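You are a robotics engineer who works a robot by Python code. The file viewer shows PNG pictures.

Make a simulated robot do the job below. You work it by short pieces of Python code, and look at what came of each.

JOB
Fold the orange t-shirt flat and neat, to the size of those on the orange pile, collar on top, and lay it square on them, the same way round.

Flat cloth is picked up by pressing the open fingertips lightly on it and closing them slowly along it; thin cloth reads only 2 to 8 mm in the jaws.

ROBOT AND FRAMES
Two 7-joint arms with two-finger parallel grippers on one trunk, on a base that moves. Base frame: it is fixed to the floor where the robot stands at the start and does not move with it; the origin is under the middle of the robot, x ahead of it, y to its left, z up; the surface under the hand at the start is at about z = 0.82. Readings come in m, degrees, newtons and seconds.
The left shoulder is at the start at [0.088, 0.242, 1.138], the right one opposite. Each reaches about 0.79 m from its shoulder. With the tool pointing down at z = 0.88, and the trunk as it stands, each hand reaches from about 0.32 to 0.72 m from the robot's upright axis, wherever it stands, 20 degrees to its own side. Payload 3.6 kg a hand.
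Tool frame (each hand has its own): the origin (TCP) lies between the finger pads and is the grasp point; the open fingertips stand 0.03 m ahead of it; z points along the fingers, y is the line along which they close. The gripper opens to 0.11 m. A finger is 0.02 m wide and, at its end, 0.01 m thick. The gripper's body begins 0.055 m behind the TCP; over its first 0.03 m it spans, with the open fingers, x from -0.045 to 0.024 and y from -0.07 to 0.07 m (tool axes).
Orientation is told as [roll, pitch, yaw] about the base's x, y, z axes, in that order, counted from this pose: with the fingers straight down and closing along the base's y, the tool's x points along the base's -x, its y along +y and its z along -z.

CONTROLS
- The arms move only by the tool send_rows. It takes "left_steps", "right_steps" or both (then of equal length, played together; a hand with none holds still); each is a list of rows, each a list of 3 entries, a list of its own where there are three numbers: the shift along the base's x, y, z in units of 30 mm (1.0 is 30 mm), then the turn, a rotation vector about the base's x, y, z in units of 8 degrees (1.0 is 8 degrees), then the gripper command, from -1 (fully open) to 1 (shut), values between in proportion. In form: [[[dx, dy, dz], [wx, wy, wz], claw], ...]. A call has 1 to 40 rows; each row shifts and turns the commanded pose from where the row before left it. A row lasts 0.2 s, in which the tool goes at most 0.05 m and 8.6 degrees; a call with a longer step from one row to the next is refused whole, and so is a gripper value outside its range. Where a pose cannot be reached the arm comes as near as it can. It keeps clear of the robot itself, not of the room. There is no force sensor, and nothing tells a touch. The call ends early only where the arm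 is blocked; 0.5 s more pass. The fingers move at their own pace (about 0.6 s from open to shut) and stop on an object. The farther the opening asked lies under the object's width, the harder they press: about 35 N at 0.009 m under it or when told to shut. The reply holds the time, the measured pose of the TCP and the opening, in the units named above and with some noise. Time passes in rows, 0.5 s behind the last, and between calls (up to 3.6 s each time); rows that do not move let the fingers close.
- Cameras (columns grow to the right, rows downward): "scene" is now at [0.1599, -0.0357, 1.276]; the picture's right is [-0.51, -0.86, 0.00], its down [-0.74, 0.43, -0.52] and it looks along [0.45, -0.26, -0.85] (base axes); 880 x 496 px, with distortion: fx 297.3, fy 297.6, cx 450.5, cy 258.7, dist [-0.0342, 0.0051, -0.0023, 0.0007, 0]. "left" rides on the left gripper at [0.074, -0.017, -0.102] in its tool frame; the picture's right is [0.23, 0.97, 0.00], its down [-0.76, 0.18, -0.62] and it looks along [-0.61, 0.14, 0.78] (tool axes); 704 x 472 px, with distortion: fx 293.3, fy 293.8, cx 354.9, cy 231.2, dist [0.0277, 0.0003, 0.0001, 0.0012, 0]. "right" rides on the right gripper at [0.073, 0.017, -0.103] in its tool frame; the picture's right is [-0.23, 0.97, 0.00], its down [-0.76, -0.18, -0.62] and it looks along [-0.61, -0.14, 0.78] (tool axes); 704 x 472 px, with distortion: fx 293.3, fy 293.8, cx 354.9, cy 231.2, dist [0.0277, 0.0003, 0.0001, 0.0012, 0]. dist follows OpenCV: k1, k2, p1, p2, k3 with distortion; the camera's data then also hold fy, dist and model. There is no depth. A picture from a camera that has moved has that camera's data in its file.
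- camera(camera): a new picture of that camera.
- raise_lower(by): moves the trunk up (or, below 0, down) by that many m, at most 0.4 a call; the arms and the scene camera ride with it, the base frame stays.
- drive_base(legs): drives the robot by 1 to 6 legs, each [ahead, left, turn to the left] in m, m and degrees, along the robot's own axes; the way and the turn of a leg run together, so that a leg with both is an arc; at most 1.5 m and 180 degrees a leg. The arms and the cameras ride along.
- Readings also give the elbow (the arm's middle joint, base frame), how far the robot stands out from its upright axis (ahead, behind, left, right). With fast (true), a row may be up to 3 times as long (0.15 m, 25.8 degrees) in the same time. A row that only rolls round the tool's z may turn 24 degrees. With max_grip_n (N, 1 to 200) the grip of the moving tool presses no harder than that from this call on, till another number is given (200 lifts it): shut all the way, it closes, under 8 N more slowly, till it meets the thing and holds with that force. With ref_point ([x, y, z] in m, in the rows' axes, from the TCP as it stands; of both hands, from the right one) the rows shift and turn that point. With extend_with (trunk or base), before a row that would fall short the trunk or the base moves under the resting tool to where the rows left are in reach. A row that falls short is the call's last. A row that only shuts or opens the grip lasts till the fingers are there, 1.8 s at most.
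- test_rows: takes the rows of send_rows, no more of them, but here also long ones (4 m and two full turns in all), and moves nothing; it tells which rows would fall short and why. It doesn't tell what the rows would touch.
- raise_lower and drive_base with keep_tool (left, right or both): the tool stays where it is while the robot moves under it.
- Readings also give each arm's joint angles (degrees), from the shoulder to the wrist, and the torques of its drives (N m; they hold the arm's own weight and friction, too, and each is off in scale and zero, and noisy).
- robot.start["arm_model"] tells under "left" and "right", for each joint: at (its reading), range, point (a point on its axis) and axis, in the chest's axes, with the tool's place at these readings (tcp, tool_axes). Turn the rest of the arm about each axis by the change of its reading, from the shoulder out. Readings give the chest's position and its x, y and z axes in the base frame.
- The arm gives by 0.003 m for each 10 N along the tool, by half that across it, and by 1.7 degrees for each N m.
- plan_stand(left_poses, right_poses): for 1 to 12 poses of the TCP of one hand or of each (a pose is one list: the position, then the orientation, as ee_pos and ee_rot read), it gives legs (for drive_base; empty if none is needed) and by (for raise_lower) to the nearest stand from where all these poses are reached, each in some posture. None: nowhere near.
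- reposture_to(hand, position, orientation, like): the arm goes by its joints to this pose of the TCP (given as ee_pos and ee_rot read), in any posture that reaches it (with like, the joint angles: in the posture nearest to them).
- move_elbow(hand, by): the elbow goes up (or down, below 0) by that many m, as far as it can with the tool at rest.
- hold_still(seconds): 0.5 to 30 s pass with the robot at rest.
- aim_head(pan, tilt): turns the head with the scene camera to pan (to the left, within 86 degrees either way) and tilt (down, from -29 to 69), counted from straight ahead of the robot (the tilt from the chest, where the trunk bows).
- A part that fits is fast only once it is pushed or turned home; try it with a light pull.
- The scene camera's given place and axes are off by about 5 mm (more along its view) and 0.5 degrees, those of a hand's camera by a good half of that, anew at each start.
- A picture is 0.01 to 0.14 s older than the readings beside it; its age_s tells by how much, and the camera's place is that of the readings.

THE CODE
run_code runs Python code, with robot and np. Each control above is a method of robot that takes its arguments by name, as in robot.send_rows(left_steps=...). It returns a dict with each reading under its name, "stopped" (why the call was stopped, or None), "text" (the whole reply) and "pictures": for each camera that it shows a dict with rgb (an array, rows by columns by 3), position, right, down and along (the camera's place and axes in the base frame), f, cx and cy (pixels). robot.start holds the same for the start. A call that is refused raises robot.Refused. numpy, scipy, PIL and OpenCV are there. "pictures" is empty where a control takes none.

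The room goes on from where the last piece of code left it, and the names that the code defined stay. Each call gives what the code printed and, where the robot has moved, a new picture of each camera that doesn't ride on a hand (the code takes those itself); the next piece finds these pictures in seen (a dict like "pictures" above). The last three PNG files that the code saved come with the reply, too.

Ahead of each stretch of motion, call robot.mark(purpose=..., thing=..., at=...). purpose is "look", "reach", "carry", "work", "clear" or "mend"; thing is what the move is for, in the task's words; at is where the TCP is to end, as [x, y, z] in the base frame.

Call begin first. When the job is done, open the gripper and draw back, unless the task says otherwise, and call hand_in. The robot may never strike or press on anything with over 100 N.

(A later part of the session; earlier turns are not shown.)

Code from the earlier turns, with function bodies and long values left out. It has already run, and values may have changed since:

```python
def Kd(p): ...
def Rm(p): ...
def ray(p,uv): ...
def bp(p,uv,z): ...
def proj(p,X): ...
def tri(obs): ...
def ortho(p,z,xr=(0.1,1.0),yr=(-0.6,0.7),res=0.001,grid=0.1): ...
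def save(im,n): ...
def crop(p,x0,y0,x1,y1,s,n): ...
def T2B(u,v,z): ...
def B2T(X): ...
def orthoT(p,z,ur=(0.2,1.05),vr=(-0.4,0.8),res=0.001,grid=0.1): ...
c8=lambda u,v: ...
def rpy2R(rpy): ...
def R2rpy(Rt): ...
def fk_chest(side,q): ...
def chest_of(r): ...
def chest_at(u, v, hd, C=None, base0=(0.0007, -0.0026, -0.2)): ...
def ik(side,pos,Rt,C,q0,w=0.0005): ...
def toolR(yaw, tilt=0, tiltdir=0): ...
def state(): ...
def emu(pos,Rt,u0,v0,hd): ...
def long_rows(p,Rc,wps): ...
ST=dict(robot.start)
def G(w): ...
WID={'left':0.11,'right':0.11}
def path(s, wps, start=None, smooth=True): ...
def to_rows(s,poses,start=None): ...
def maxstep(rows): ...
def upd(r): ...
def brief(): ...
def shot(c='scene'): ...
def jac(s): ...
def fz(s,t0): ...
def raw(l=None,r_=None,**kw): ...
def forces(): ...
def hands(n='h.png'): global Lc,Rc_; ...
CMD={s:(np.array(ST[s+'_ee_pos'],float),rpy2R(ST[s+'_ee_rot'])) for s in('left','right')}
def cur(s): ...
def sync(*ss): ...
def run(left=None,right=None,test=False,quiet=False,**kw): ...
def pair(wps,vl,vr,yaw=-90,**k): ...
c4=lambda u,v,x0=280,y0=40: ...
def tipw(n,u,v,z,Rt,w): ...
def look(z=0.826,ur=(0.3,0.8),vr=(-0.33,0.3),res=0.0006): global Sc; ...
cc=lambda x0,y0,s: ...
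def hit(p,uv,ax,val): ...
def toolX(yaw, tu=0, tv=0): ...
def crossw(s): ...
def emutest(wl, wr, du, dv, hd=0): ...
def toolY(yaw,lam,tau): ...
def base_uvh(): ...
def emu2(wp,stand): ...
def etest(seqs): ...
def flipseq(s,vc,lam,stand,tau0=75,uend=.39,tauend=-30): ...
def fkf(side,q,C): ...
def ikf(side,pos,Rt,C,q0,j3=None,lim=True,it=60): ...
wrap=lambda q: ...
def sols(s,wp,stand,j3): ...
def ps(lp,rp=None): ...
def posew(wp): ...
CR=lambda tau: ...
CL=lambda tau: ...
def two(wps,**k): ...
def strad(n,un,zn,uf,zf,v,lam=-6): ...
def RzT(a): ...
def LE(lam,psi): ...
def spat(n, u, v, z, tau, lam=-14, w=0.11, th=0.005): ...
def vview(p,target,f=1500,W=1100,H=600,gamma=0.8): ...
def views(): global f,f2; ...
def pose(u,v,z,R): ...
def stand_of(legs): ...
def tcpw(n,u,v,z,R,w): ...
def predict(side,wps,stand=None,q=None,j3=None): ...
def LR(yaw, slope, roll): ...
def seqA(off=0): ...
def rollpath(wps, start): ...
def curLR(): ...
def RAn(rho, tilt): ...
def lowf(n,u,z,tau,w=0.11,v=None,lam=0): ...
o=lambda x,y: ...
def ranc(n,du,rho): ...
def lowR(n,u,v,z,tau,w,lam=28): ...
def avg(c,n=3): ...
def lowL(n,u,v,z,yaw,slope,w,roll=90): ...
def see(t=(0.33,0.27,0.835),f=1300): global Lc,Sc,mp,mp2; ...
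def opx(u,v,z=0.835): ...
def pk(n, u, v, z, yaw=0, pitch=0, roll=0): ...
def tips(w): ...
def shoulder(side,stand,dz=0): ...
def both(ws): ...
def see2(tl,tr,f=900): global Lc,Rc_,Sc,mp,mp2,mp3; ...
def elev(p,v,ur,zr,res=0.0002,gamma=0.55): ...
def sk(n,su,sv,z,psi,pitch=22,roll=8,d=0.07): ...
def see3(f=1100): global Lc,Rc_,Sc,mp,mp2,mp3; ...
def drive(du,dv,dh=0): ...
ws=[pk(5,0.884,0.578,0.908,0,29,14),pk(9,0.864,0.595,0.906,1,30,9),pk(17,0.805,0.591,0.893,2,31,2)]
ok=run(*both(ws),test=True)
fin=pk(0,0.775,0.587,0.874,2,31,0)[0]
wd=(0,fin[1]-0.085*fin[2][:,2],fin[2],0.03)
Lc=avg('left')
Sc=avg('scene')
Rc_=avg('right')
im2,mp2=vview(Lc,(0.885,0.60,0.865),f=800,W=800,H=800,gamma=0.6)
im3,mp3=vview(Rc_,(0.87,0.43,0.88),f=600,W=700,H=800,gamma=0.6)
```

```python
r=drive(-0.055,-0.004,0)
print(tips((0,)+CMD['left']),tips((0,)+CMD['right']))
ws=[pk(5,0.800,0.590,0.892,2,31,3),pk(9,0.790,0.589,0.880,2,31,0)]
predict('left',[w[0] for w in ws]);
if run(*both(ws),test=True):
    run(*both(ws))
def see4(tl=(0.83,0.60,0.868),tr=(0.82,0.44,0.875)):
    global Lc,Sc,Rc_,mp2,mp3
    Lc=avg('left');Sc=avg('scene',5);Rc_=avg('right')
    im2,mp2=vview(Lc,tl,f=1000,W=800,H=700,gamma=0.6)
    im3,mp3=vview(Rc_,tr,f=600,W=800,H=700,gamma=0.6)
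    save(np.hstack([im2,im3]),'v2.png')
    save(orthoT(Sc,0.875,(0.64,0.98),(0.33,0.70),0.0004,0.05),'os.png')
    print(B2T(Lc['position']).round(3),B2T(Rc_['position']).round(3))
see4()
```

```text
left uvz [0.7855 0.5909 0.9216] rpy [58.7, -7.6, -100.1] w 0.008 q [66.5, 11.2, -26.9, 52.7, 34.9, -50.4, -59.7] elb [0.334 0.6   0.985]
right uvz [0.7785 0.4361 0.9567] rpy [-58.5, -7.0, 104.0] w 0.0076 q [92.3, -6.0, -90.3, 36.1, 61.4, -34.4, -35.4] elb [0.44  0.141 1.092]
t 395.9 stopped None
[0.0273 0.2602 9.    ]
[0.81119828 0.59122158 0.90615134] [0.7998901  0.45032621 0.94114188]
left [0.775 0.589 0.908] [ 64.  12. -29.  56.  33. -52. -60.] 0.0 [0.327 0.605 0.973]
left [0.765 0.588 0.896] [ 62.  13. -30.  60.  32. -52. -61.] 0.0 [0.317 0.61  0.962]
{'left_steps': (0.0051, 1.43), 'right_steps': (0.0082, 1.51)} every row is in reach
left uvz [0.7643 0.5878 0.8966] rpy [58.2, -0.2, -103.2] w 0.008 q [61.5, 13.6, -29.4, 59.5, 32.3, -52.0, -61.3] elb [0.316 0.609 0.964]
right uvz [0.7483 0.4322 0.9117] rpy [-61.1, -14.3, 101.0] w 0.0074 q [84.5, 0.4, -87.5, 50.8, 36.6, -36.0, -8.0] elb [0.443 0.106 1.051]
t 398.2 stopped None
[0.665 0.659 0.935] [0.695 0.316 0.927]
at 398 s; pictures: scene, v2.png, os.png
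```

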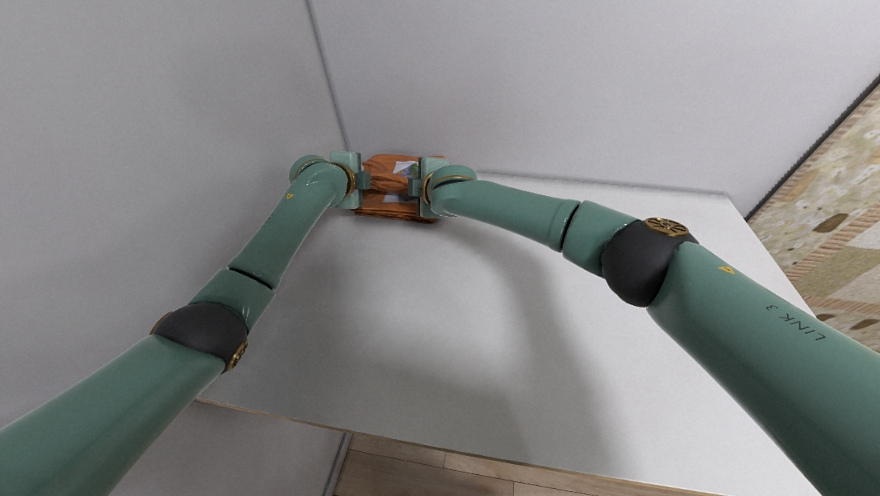

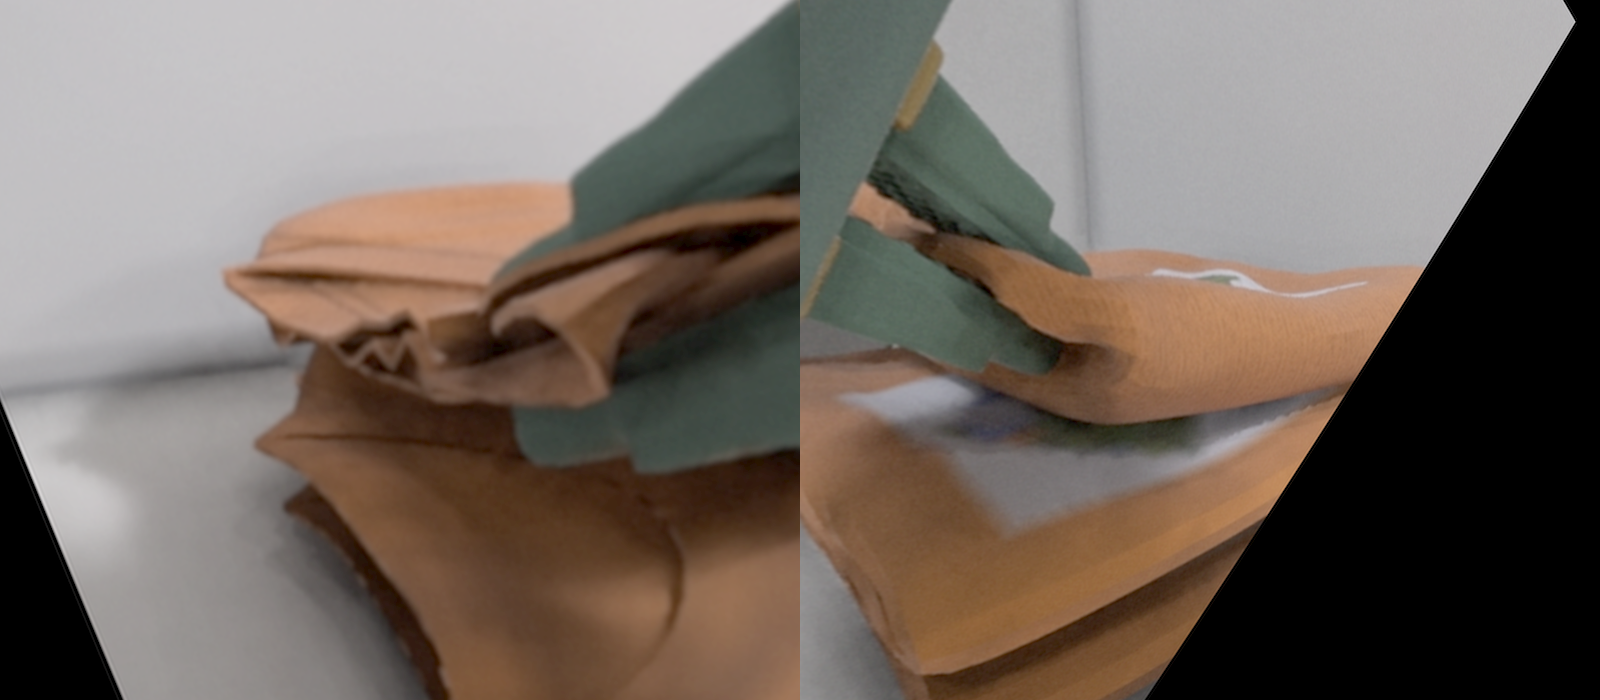

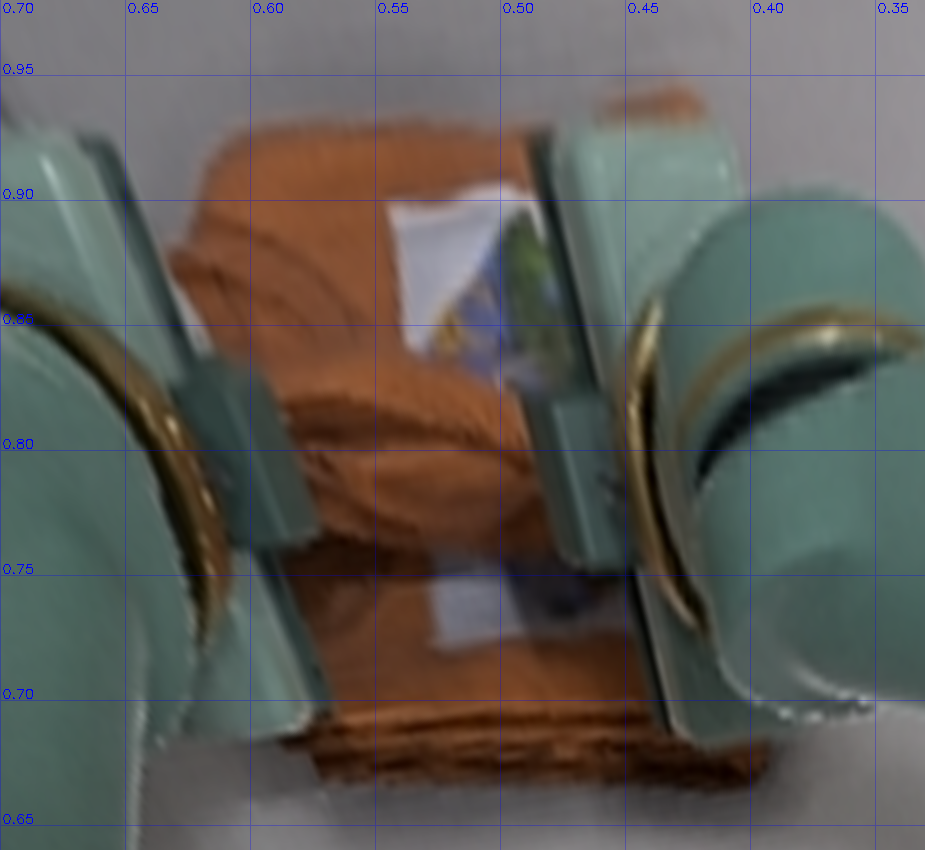

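```python
def op(u,v,z=0.875): return proj(Sc,T2B(u,v,z)[None])[0]
X,e=tri([(Sc,op(0.879,0.632)),(Lc,mp2(225,272))]);print('collar tip',B2T(X).round(3),e)
X,e=tri([(Sc,op(0.922,0.612)),(Lc,mp2(265,240))]);print('far shoulder',B2T(X).round(3),e)
for z in(0.85,0.855,0.86): print('pile collar tip',hit(Lc,mp2(257,445),2,z).round(3))
for z in(0.83,0.835): print('pile lower collar tip',hit(Lc,mp2(287,510),2,z).round(3))
print('hem far',hit(Lc,mp2(277,345),2,0.86).round(3),hit(Lc,mp2(277,345),1,0.605).round(3))
X,e=tri([(Sc,op(0.899,0.545)),(Rc_,mp3(355,272))]);print('print corner?',B2T(X).round(3),e)
Lc=avg('left',8)
im2,mp2=vview(Lc,(0.86,0.605,0.868),f=2600,W=1100,H=700,gamma=0.6)
im3,mp3=vview(Rc_,(0.83,0.42,0.875),f=800,W=1200,H=700,gamma=0.6)
save(im2,'v2.png');save(im3,'v3.png')
im,mp=vview(Sc,(0.80,0.51,0.875),f=3000,W=1100,H=700);save(im,'v.png')
```

```text
collar tip [0.87  0.627 0.878] [np.float64(0.003), np.float64(0.003)]
far shoulder [0.917 0.609 0.873] [np.float64(0.0048), np.float64(0.0048)]
pile collar tip [0.836 0.627 0.85 ]
pile collar tip [0.826 0.629 0.855]
pile collar tip [0.816 0.631 0.86 ]
pile lower collar tip [0.844 0.62  0.83 ]
pile lower collar tip [0.836 0.622 0.835]
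hem far [0.861 0.617 0.86 ] [0.914 0.605 0.84 ]
print corner? [0.891 0.542 0.88 ] [np.float64(0.0001), np.float64(0.0001)]
at 398 s; pictures: v2.png, v3.png, v.png
```

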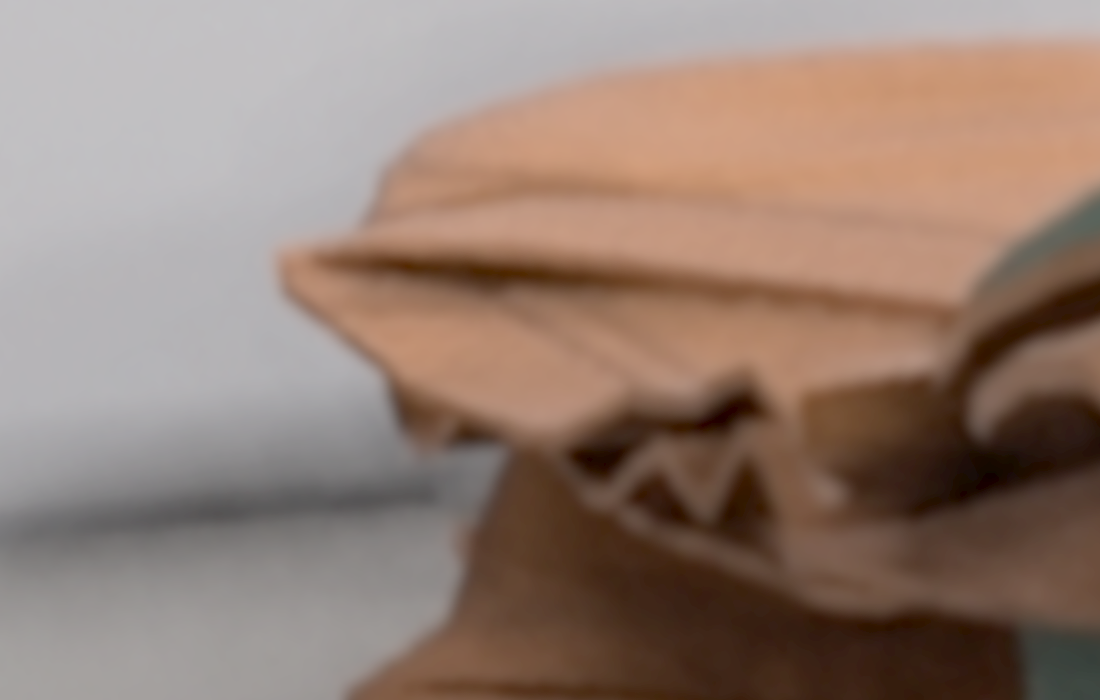

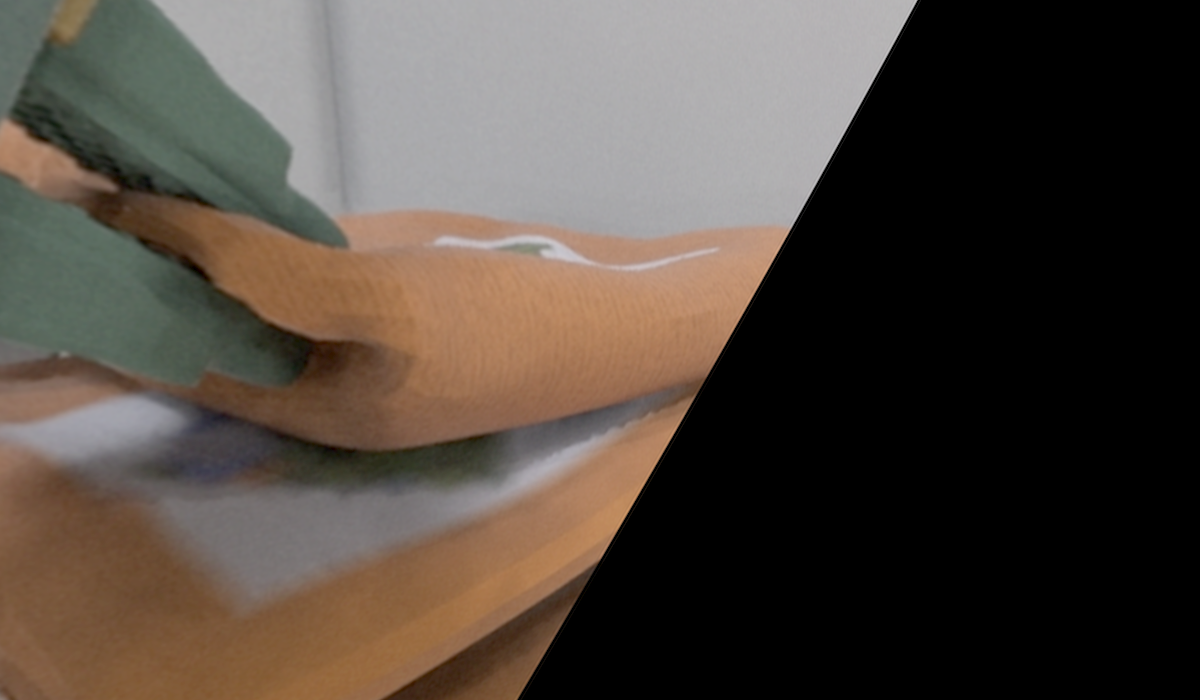

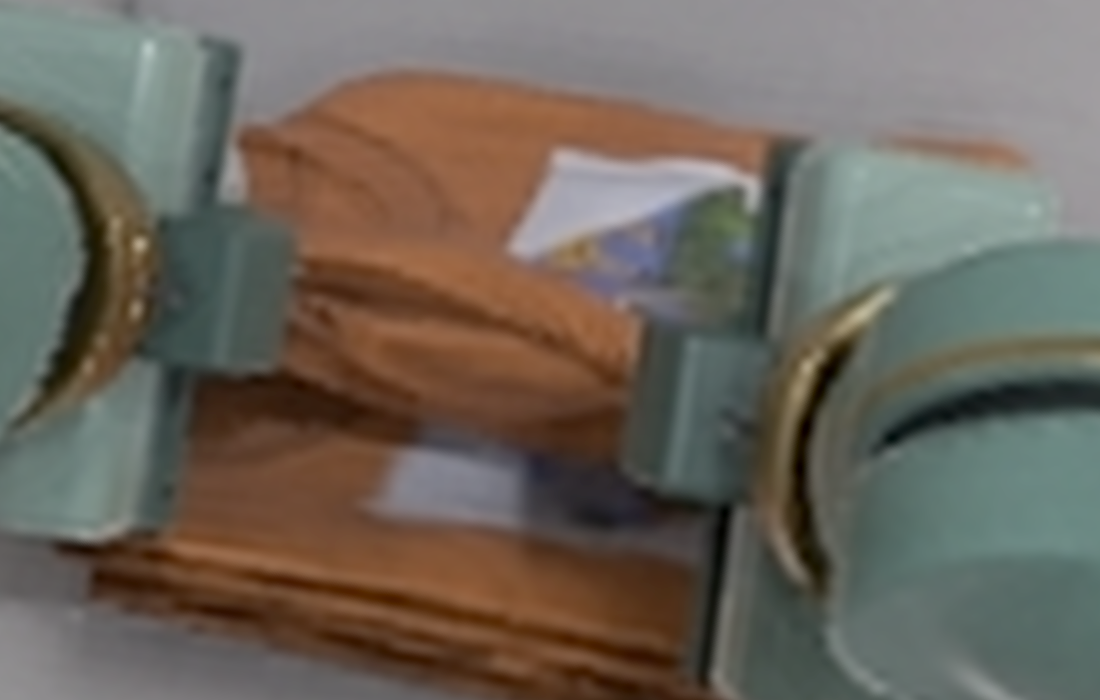

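```python
ws=[pk(5,0.773,0.585,0.874,1.5,31,-3)]
print([(tips(w[0]).round(3),tips(w[1]).round(3)) for w in ws])
run(*both(ws))
Lw=lowL(0,0.69,0.586,0.885,1.5,31,0.035)
for j3 in(-20,-14,-8): predict('left',[(0,)+CMD['left'],Lw],j3=j3)
print(np.round(curLR(),3))
see4()
```

```text
[(array([0.773, 0.585, 0.874]), array([0.748, 0.443, 0.885]))]
left uvz [0.7464 0.5849 0.8904] rpy [58.2, 2.6, -105.3] w 0.008 q [57.9, 16.0, -30.1, 66.3, 32.4, -54.2, -61.6] elb [0.301 0.619 0.949]
right uvz [0.7255 0.429  0.8991] rpy [-62.1, -16.5, 98.9] w 0.0074 q [79.8, 3.4, -83.9, 59.7, 27.2, -42.6, 2.4] elb [0.438 0.089 1.029]
t 399.8 stopped None
left [0.748 0.584 0.89 ] [ 55.  10. -20.  66.  29. -57. -69.] 0.0001 [0.302 0.595 0.937]
left [0.673 0.586 0.915] [ 44.  18. -20.  93.  34. -71. -55.] 0.0 [0.247 0.63  0.903]
left [0.748 0.584 0.89 ] [ 54.   7. -14.  66.  27. -58. -74.] 0.0 [0.303 0.579 0.931]
left [0.673 0.586 0.915] [ 43.  13. -14.  93.  33. -73. -61.] 0.0 [0.248 0.605 0.893]
left [0.748 0.584 0.89 ] [ 54.   3.  -8.  66.  25. -59. -79.] 0.0 [0.304 0.562 0.928]
left [0.673 0.586 0.915] [ 41.   8.  -8.  93.  31. -74. -67.] 0.0 [0.251 0.578 0.886]
[ 0.773  0.585  0.874  1.562 31.999 93.032  0.   ]
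[0.65  0.658 0.932] [0.668 0.315 0.909]
at 400 s; pictures: scene, v2.png, os.png
```

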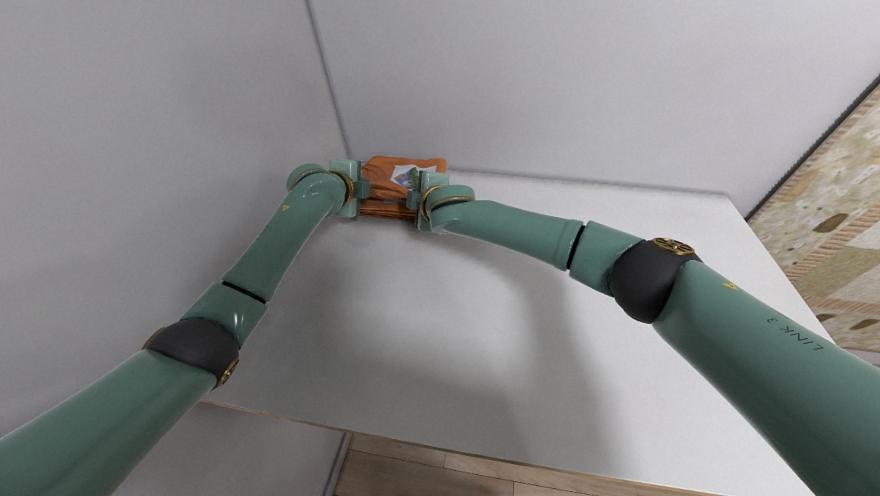

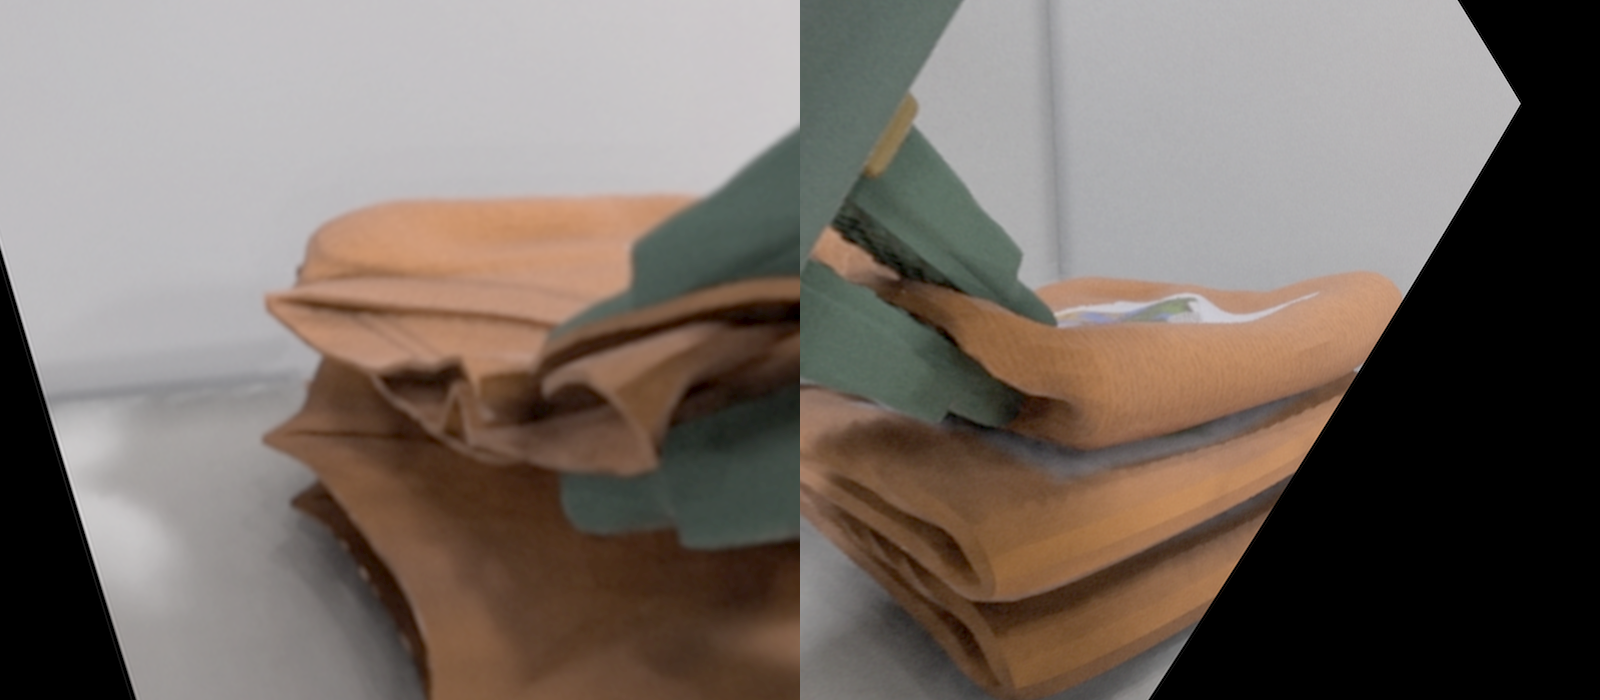

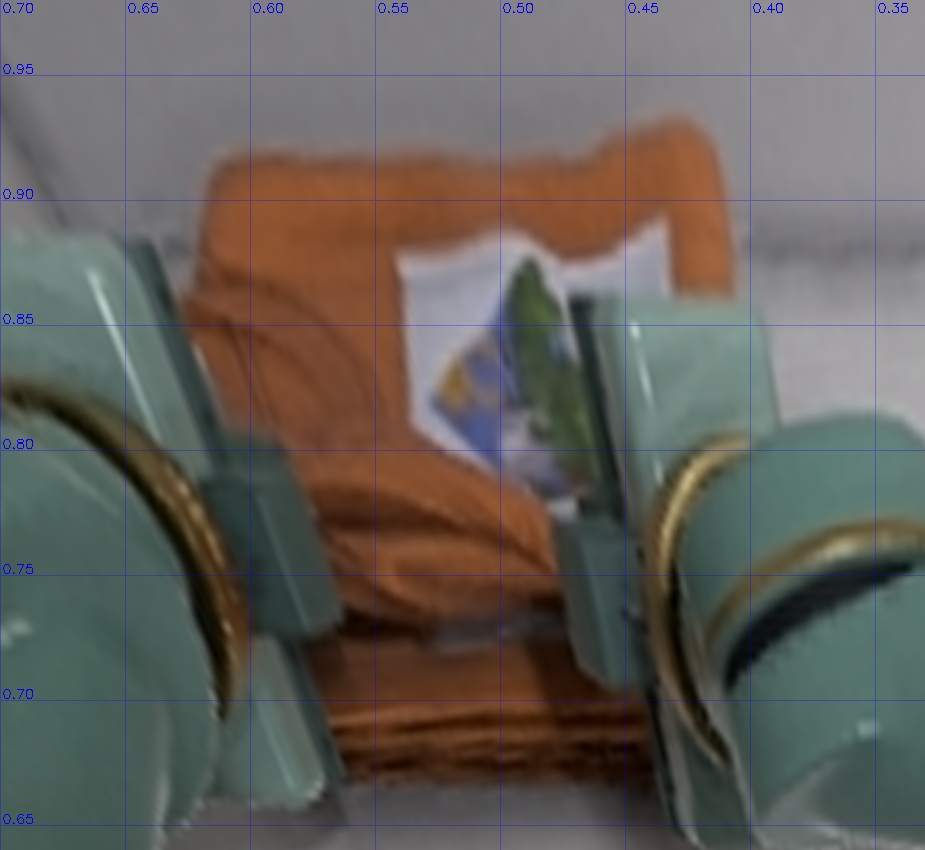

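```python
robot.mark(purpose='clear',thing='collar end of the folded orange t-shirt',at=[float(x) for x in lowL(0,0.685,0.586,0.880,1.5,32,0.035)[1]])
r=robot.move_elbow(hand='left',by=-0.018);upd(r);brief()
W=[lowL(3,0.7705,0.585,0.871,1.5,32,0.035,92),lowL(7,0.748,0.586,0.872,1.5,32,0.035,92)]
WID['left']=0.008
Lp=path('left',W)
if run(Lp,None,test=True):
    run(Lp,None)
see4((0.80,0.60,0.875))
```

```text
left uvz [0.7472 0.5845 0.8908] rpy [58.2, 2.5, -105.5] w 0.008 q [54.7, 8.2, -15.8, 66.2, 28.4, -57.2, -72.7] elb [0.302 0.584 0.934]
right uvz [0.7255 0.4292 0.8988] rpy [-62.1, -16.5, 98.9] w 0.0074 q [79.8, 3.4, -83.9, 59.8, 27.3, -42.7, 2.4] elb [0.438 0.089 1.028]
t 401.0 stopped None
{'left_steps': (0.0077, 0.42)} every row is in reach
left uvz [0.7304 0.5852 0.9031] rpy [57.9, 1.9, -104.9] w 0.0355 q [52.1, 9.0, -14.6, 73.6, 29.5, -63.3, -69.6] elb [0.291 0.586 0.924]
right uvz [0.7255 0.429  0.8987] rpy [-62.1, -16.5, 98.9] w 0.0074 q [79.8, 3.4, -83.9, 59.8, 27.3, -42.7, 2.4] elb [0.438 0.089 1.028]
t 402.8 stopped None
[0.634 0.658 0.944] [0.668 0.314 0.909]
at 403 s; pictures: scene, v2.png, os.png
```

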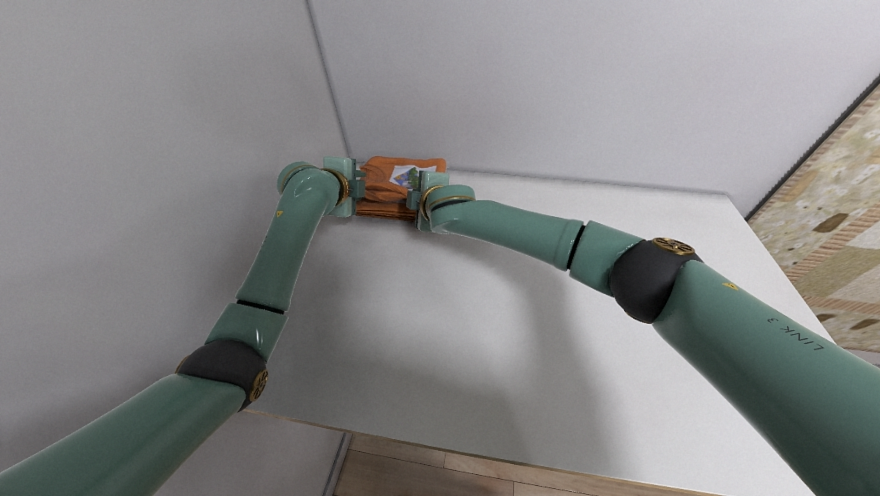

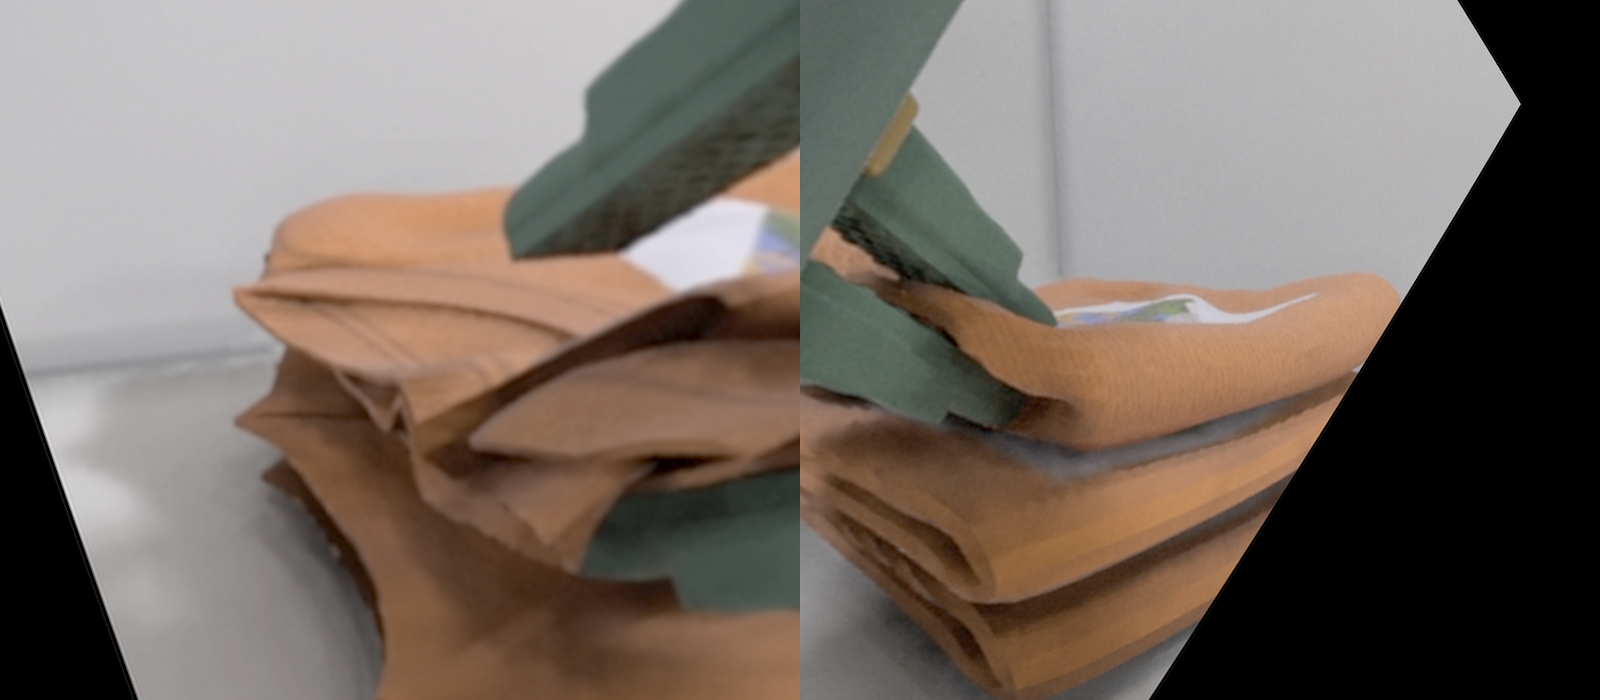

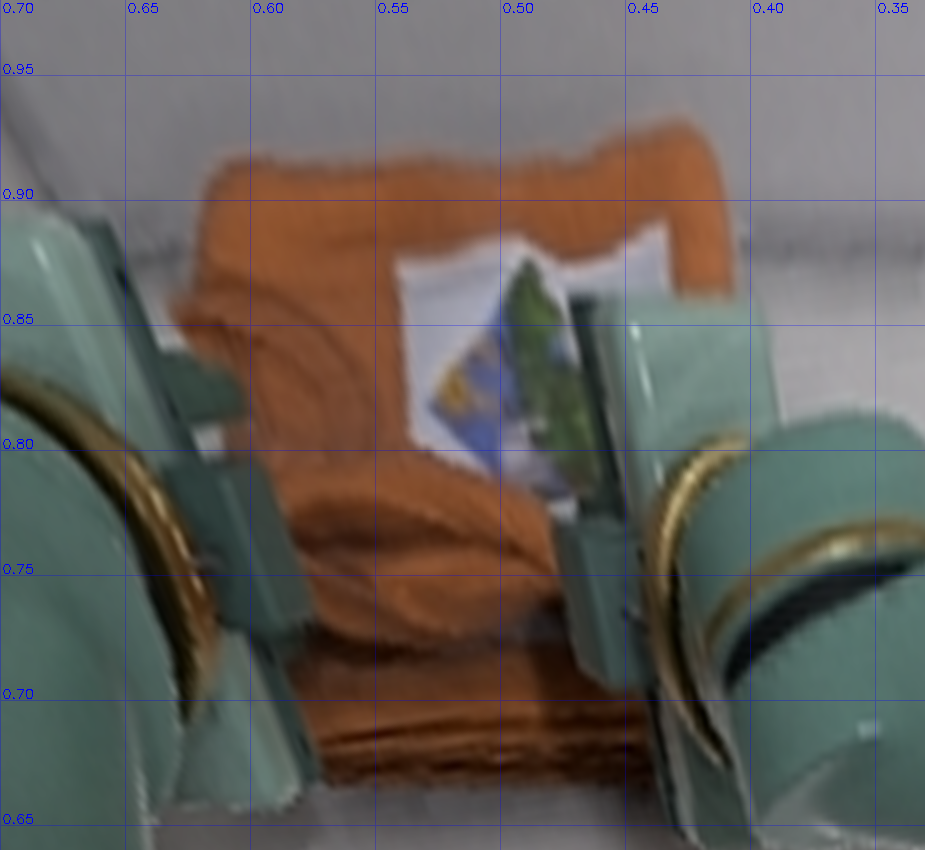

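```python
W=[lowL(10,0.672,0.586,0.874,1.5,29,0.035,91)]
predict('left',W)
Lp=path('left',W)
if run(Lp,None,test=True):
    run(Lp,None)
see4((0.76,0.595,0.875))
```

```text
left [0.654 0.585 0.904] [ 37.  12. -11.  97.  30. -70. -65.] 0.0 [0.225 0.598 0.875]
{'left_steps': (0.0115, 0.47)} every row is in reach
left uvz [0.653  0.5854 0.9044] rpy [61.0, 1.2, -104.5] w 0.0354 q [36.9, 12.2, -10.9, 97.3, 30.6, -69.9, -65.3] elb [0.224 0.596 0.877]
right uvz [0.7255 0.4291 0.8987] rpy [-62.1, -16.5, 98.9] w 0.0074 q [79.7, 3.3, -84.0, 59.5, 27.1, -42.5, 2.4] elb [0.438 0.089 1.029]
t 405.3 stopped None
[0.554 0.658 0.94 ] [0.668 0.315 0.909]
at 405 s; pictures: scene, v2.png, os.png
```

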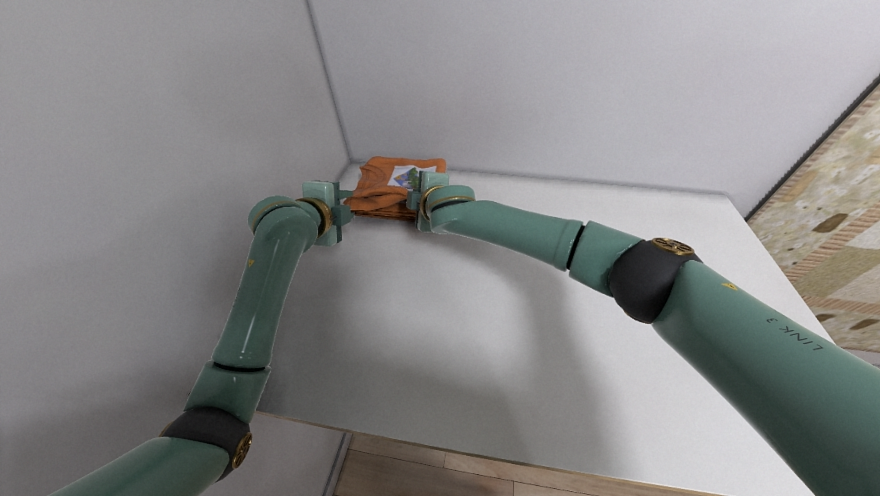

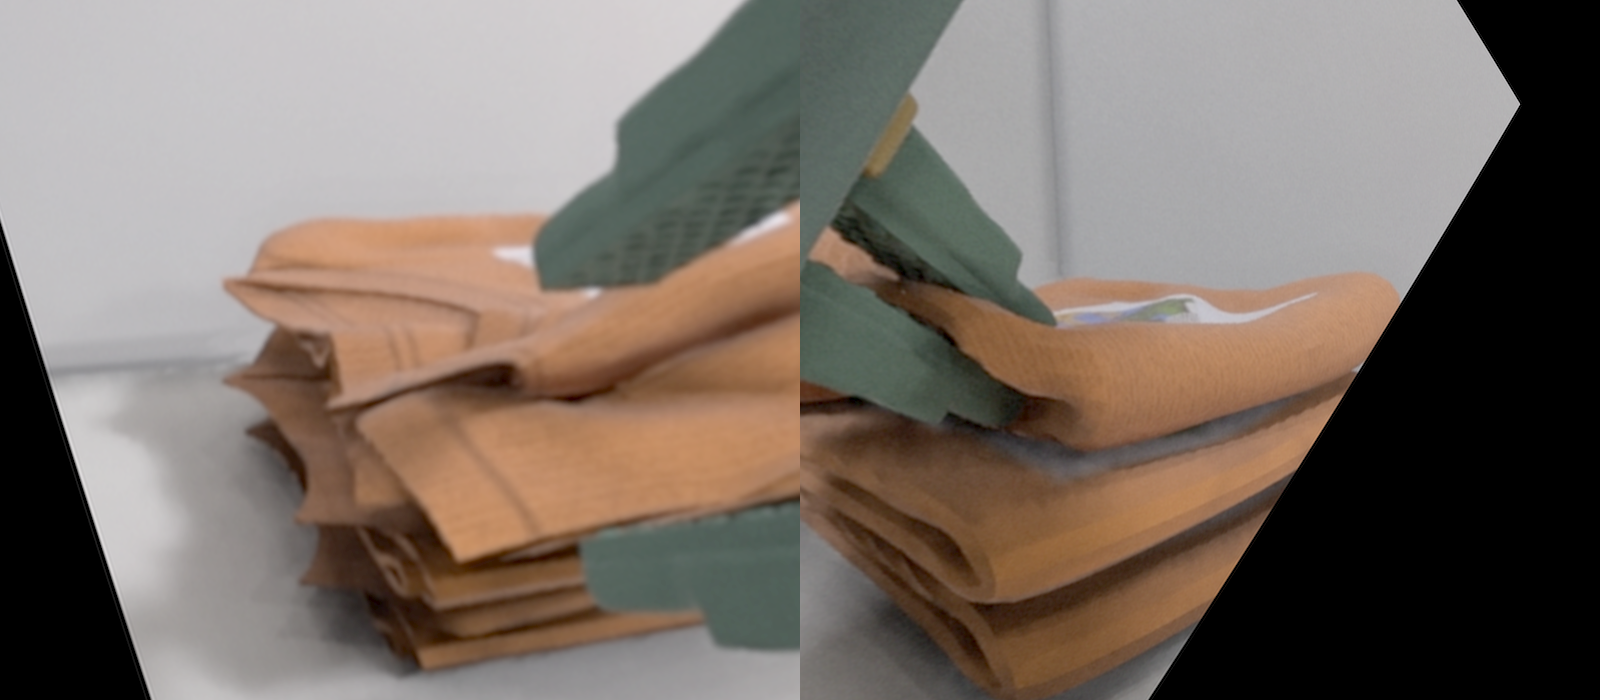

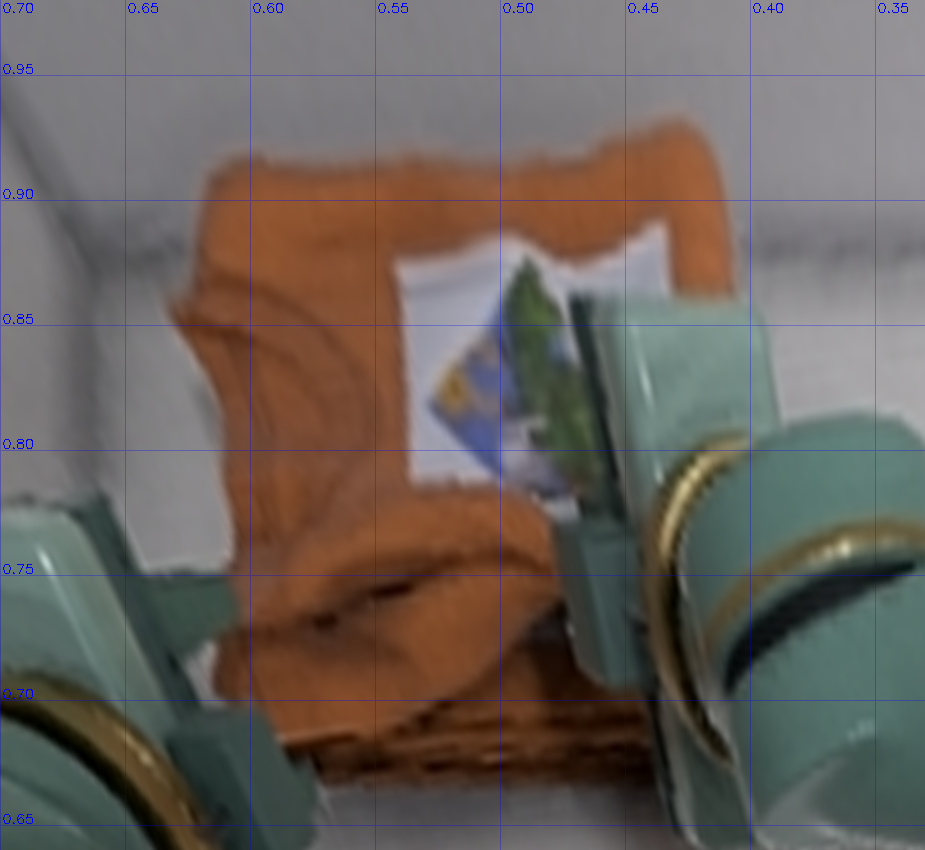

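```python
Lc=avg('left',8);Sc=avg('scene',8);Rc_=avg('right',6)
im2,mp2=vview(Lc,(0.715,0.585,0.872),f=1700,W=1400,H=800,gamma=0.55)
save(im2,'v2.png')
im,mp=vview(Sc,(0.73,0.54,0.875),f=5000,W=1300,H=800,gamma=0.7);save(im,'v.png')
im3,mp3=vview(Rc_,(0.71,0.52,0.88),f=1100,W=1200,H=700,gamma=0.6)
save(im3,'v3.png')
```

```text
at 405 s; pictures: v2.png, v.png, v3.png
```

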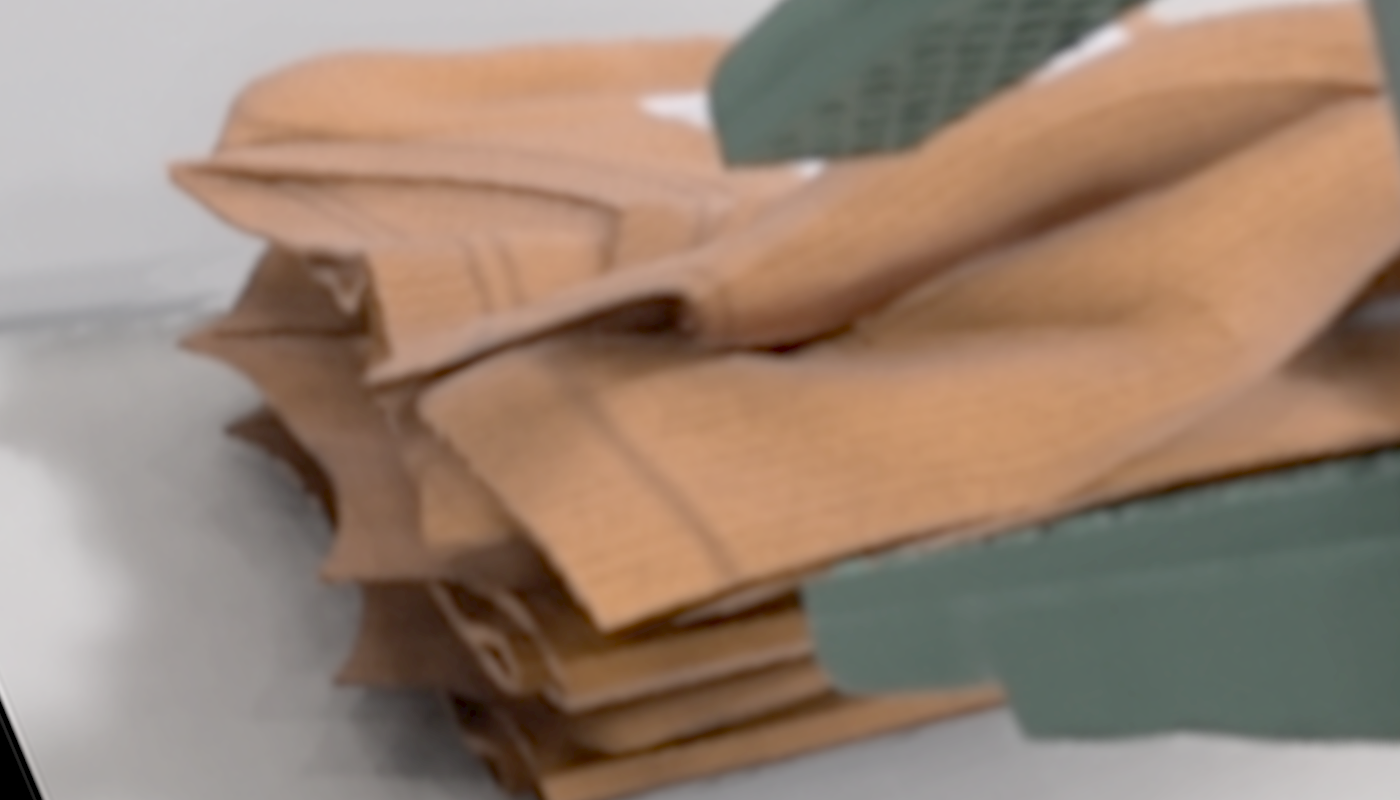

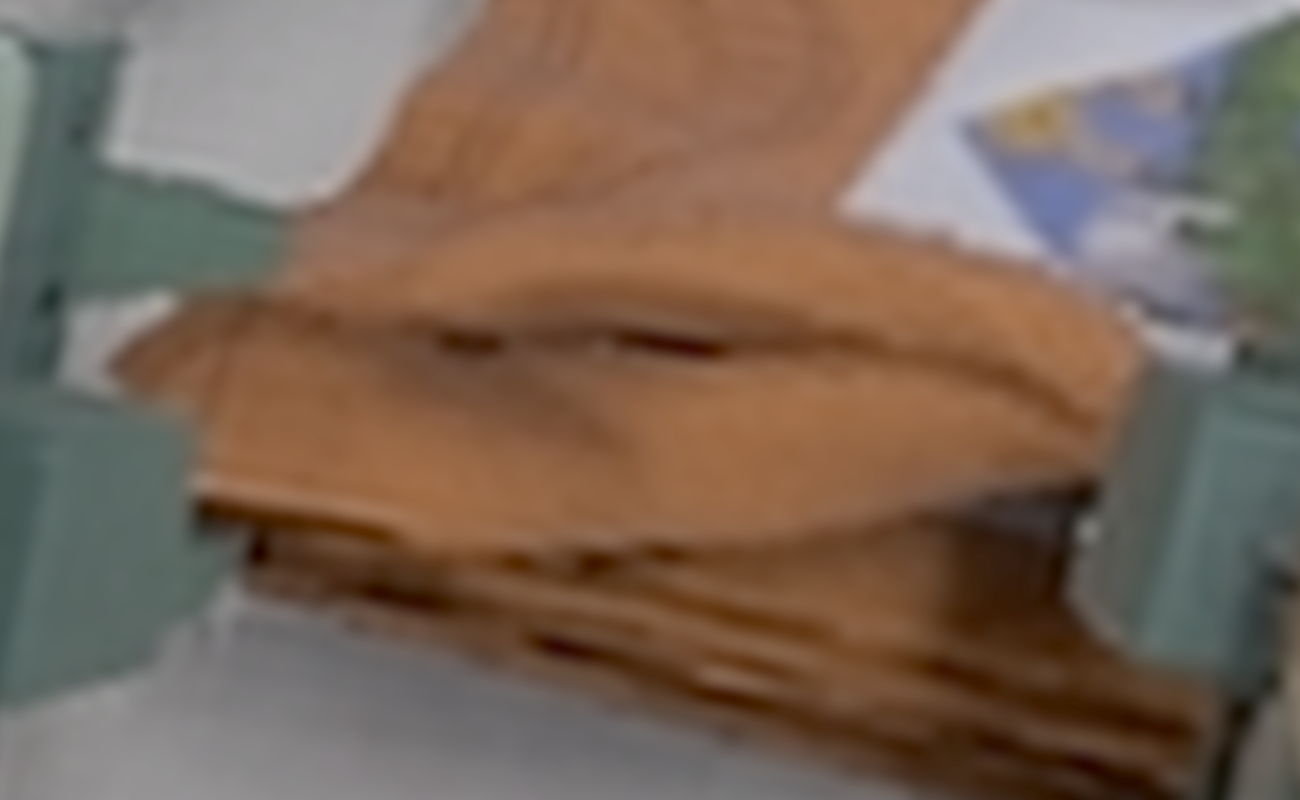

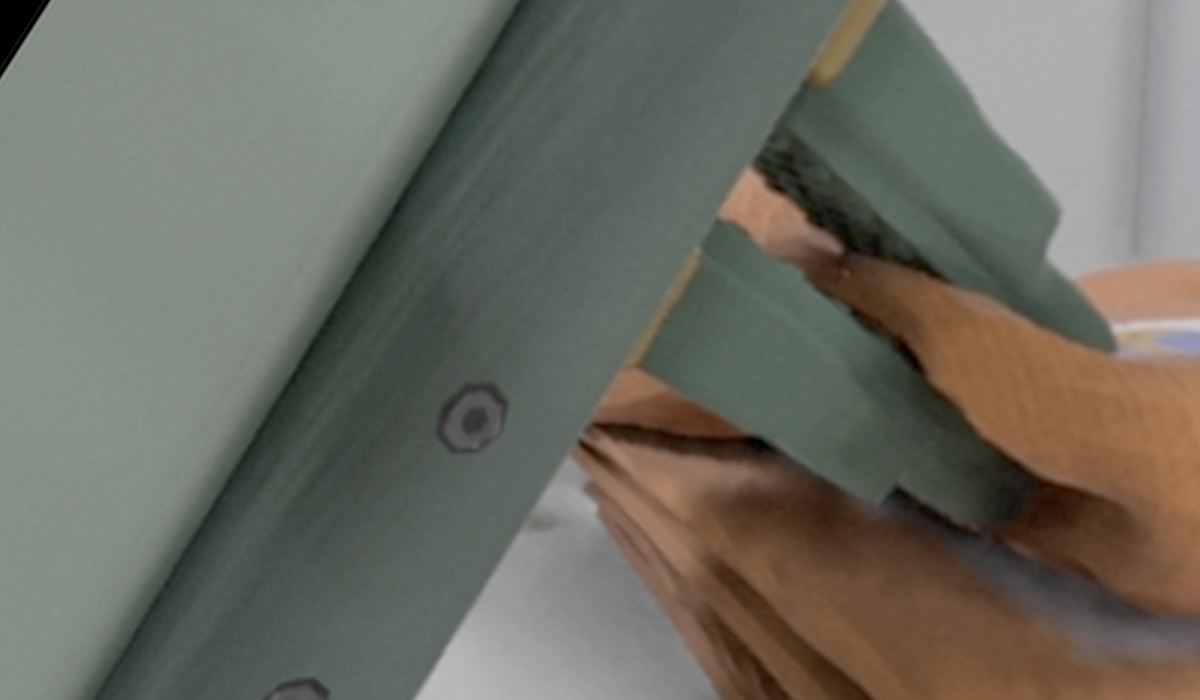

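```python
for k,a,b in [('bulge',(110,368),(420,405)),('corner',(190,490),(608,628)),('stitch near',(215,495),(735,580)),('upnose',(300,315),(700,320)),('upnose2',(470,345),(790,350)),('edge',(560,555),(1130,455)),('edge2',(1000,495),(1390,260))]:
    X,e=tri([(Sc,mp(*a)),(Lc,mp2(*b))]);print(k,B2T(X).round(3),np.round(e,4))
for k,b in [('corner',(608,628)),('under nose',(425,545)),('under2',(510,545)),('pile corner',(565,705)),('pile near tip',(325,578)),('my near tip',(368,382)),('edge1',(860,550)),('edge2',(1020,520))]:
    print(k,[hit(Lc,mp2(*b),2,z).round(3) for z in(0.85,0.858,0.866,0.874)])
print(B2T(Lc['position']))
```

```text
bulge [0.707 0.617 0.876] [0.0036 0.0036]
corner [0.703 0.602 0.855] [0.0018 0.0018]
stitch near [0.694 0.592 0.863] [0.0021 0.0021]
upnose [0.713 0.587 0.884] [0.0019 0.0019]
upnose2 [0.729 0.568 0.874] [0.0027 0.0027]
edge [0.699 0.539 0.866] [0.0023 0.0023]
edge2 [0.72  0.482 0.878] [0.0042 0.0042]
corner [array([0.708, 0.599, 0.85 ]), array([0.694, 0.604, 0.858]), array([0.681, 0.61 , 0.866]), array([0.667, 0.615, 0.874])]
under nose [array([0.736, 0.612, 0.85 ]), array([0.72 , 0.616, 0.858]), array([0.704, 0.62 , 0.866]), array([0.688, 0.624, 0.874])]
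under2 [array([0.732, 0.602, 0.85 ]), array([0.716, 0.607, 0.858]), array([0.7  , 0.612, 0.866]), array([0.685, 0.617, 0.874])]
pile corner [array([0.695, 0.609, 0.85 ]), array([0.682, 0.613, 0.858]), array([0.67 , 0.618, 0.866]), array([0.657, 0.622, 0.874])]
pile near tip [array([0.733, 0.625, 0.85 ]), array([0.717, 0.628, 0.858]), array([0.701, 0.631, 0.866]), array([0.685, 0.634, 0.874])]
my near tip [array([0.795, 0.604, 0.85 ]), array([0.774, 0.609, 0.858]), array([0.752, 0.614, 0.866]), array([0.731, 0.618, 0.874])]
edge1 [array([0.714, 0.565, 0.85 ]), array([0.699, 0.573, 0.858]), array([0.685, 0.581, 0.866]), array([0.671, 0.59 , 0.874])]
edge2 [array([0.713, 0.542, 0.85 ]), array([0.699, 0.553, 0.858]), array([0.684, 0.563, 0.866]), array([0.67 , 0.573, 0.874])]
[0.55389222 0.65822269 0.9398    ]
at 405 s; pictures: none, as the robot has not moved
```

```python
p,R=CMD['right'];y=R[:,1]*np.sign(R[2,1]);low=p+0.03*R[:,2]-y*0.0037
dh=B2T(R[:,2]).copy();dh[2]=0;dh/=np.linalg.norm(dh);print(B2T(low).round(3),dh.round(3))
def lowG(n,P,R,w):
    y=R[:,1]*np.sign(R[2,1]);return (n,T2B(*P)+y*w/2-0.03*R[:,2],R,w)
l0=B2T(low)
W=[lowG(3,l0+[0,0,-0.001],R,0.035),lowG(7,l0-0.028*dh+[0,0,-0.002],R,0.035),lowG(13,l0-0.085*dh+[0,0,0.0],R,0.035)]
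robot.mark(purpose='clear',thing='fold end of the folded orange t-shirt',at=[float(x) for x in W[-1][1]])
WID['right']=0.0074
Rp=path('right',W)
if run(None,Rp,test=True):
    run(None,Rp)
see4((0.75,0.575,0.872),(0.77,0.44,0.875))
```

```text
[0.746 0.444 0.882] [0.837 0.547 0.   ]
{'right_steps': (0.0126, 0.0)} every row is in reach
left uvz [0.6531 0.5855 0.9051] rpy [61.0, 1.2, -104.5] w 0.0354 q [37.0, 12.2, -10.9, 97.6, 30.7, -70.3, -65.2] elb [0.225 0.596 0.876]
right uvz [0.6613 0.3817 0.9107] rpy [-62.2, -16.9, 99.0] w 0.0346 q [75.9, 17.4, -82.2, 88.9, 26.5, -59.6, 12.2] elb [0.437 0.011 1.011]
t 408.3 stopped None
[0.554 0.658 0.94 ] [0.604 0.267 0.92 ]
at 408 s; pictures: scene, v2.png, os.png
```

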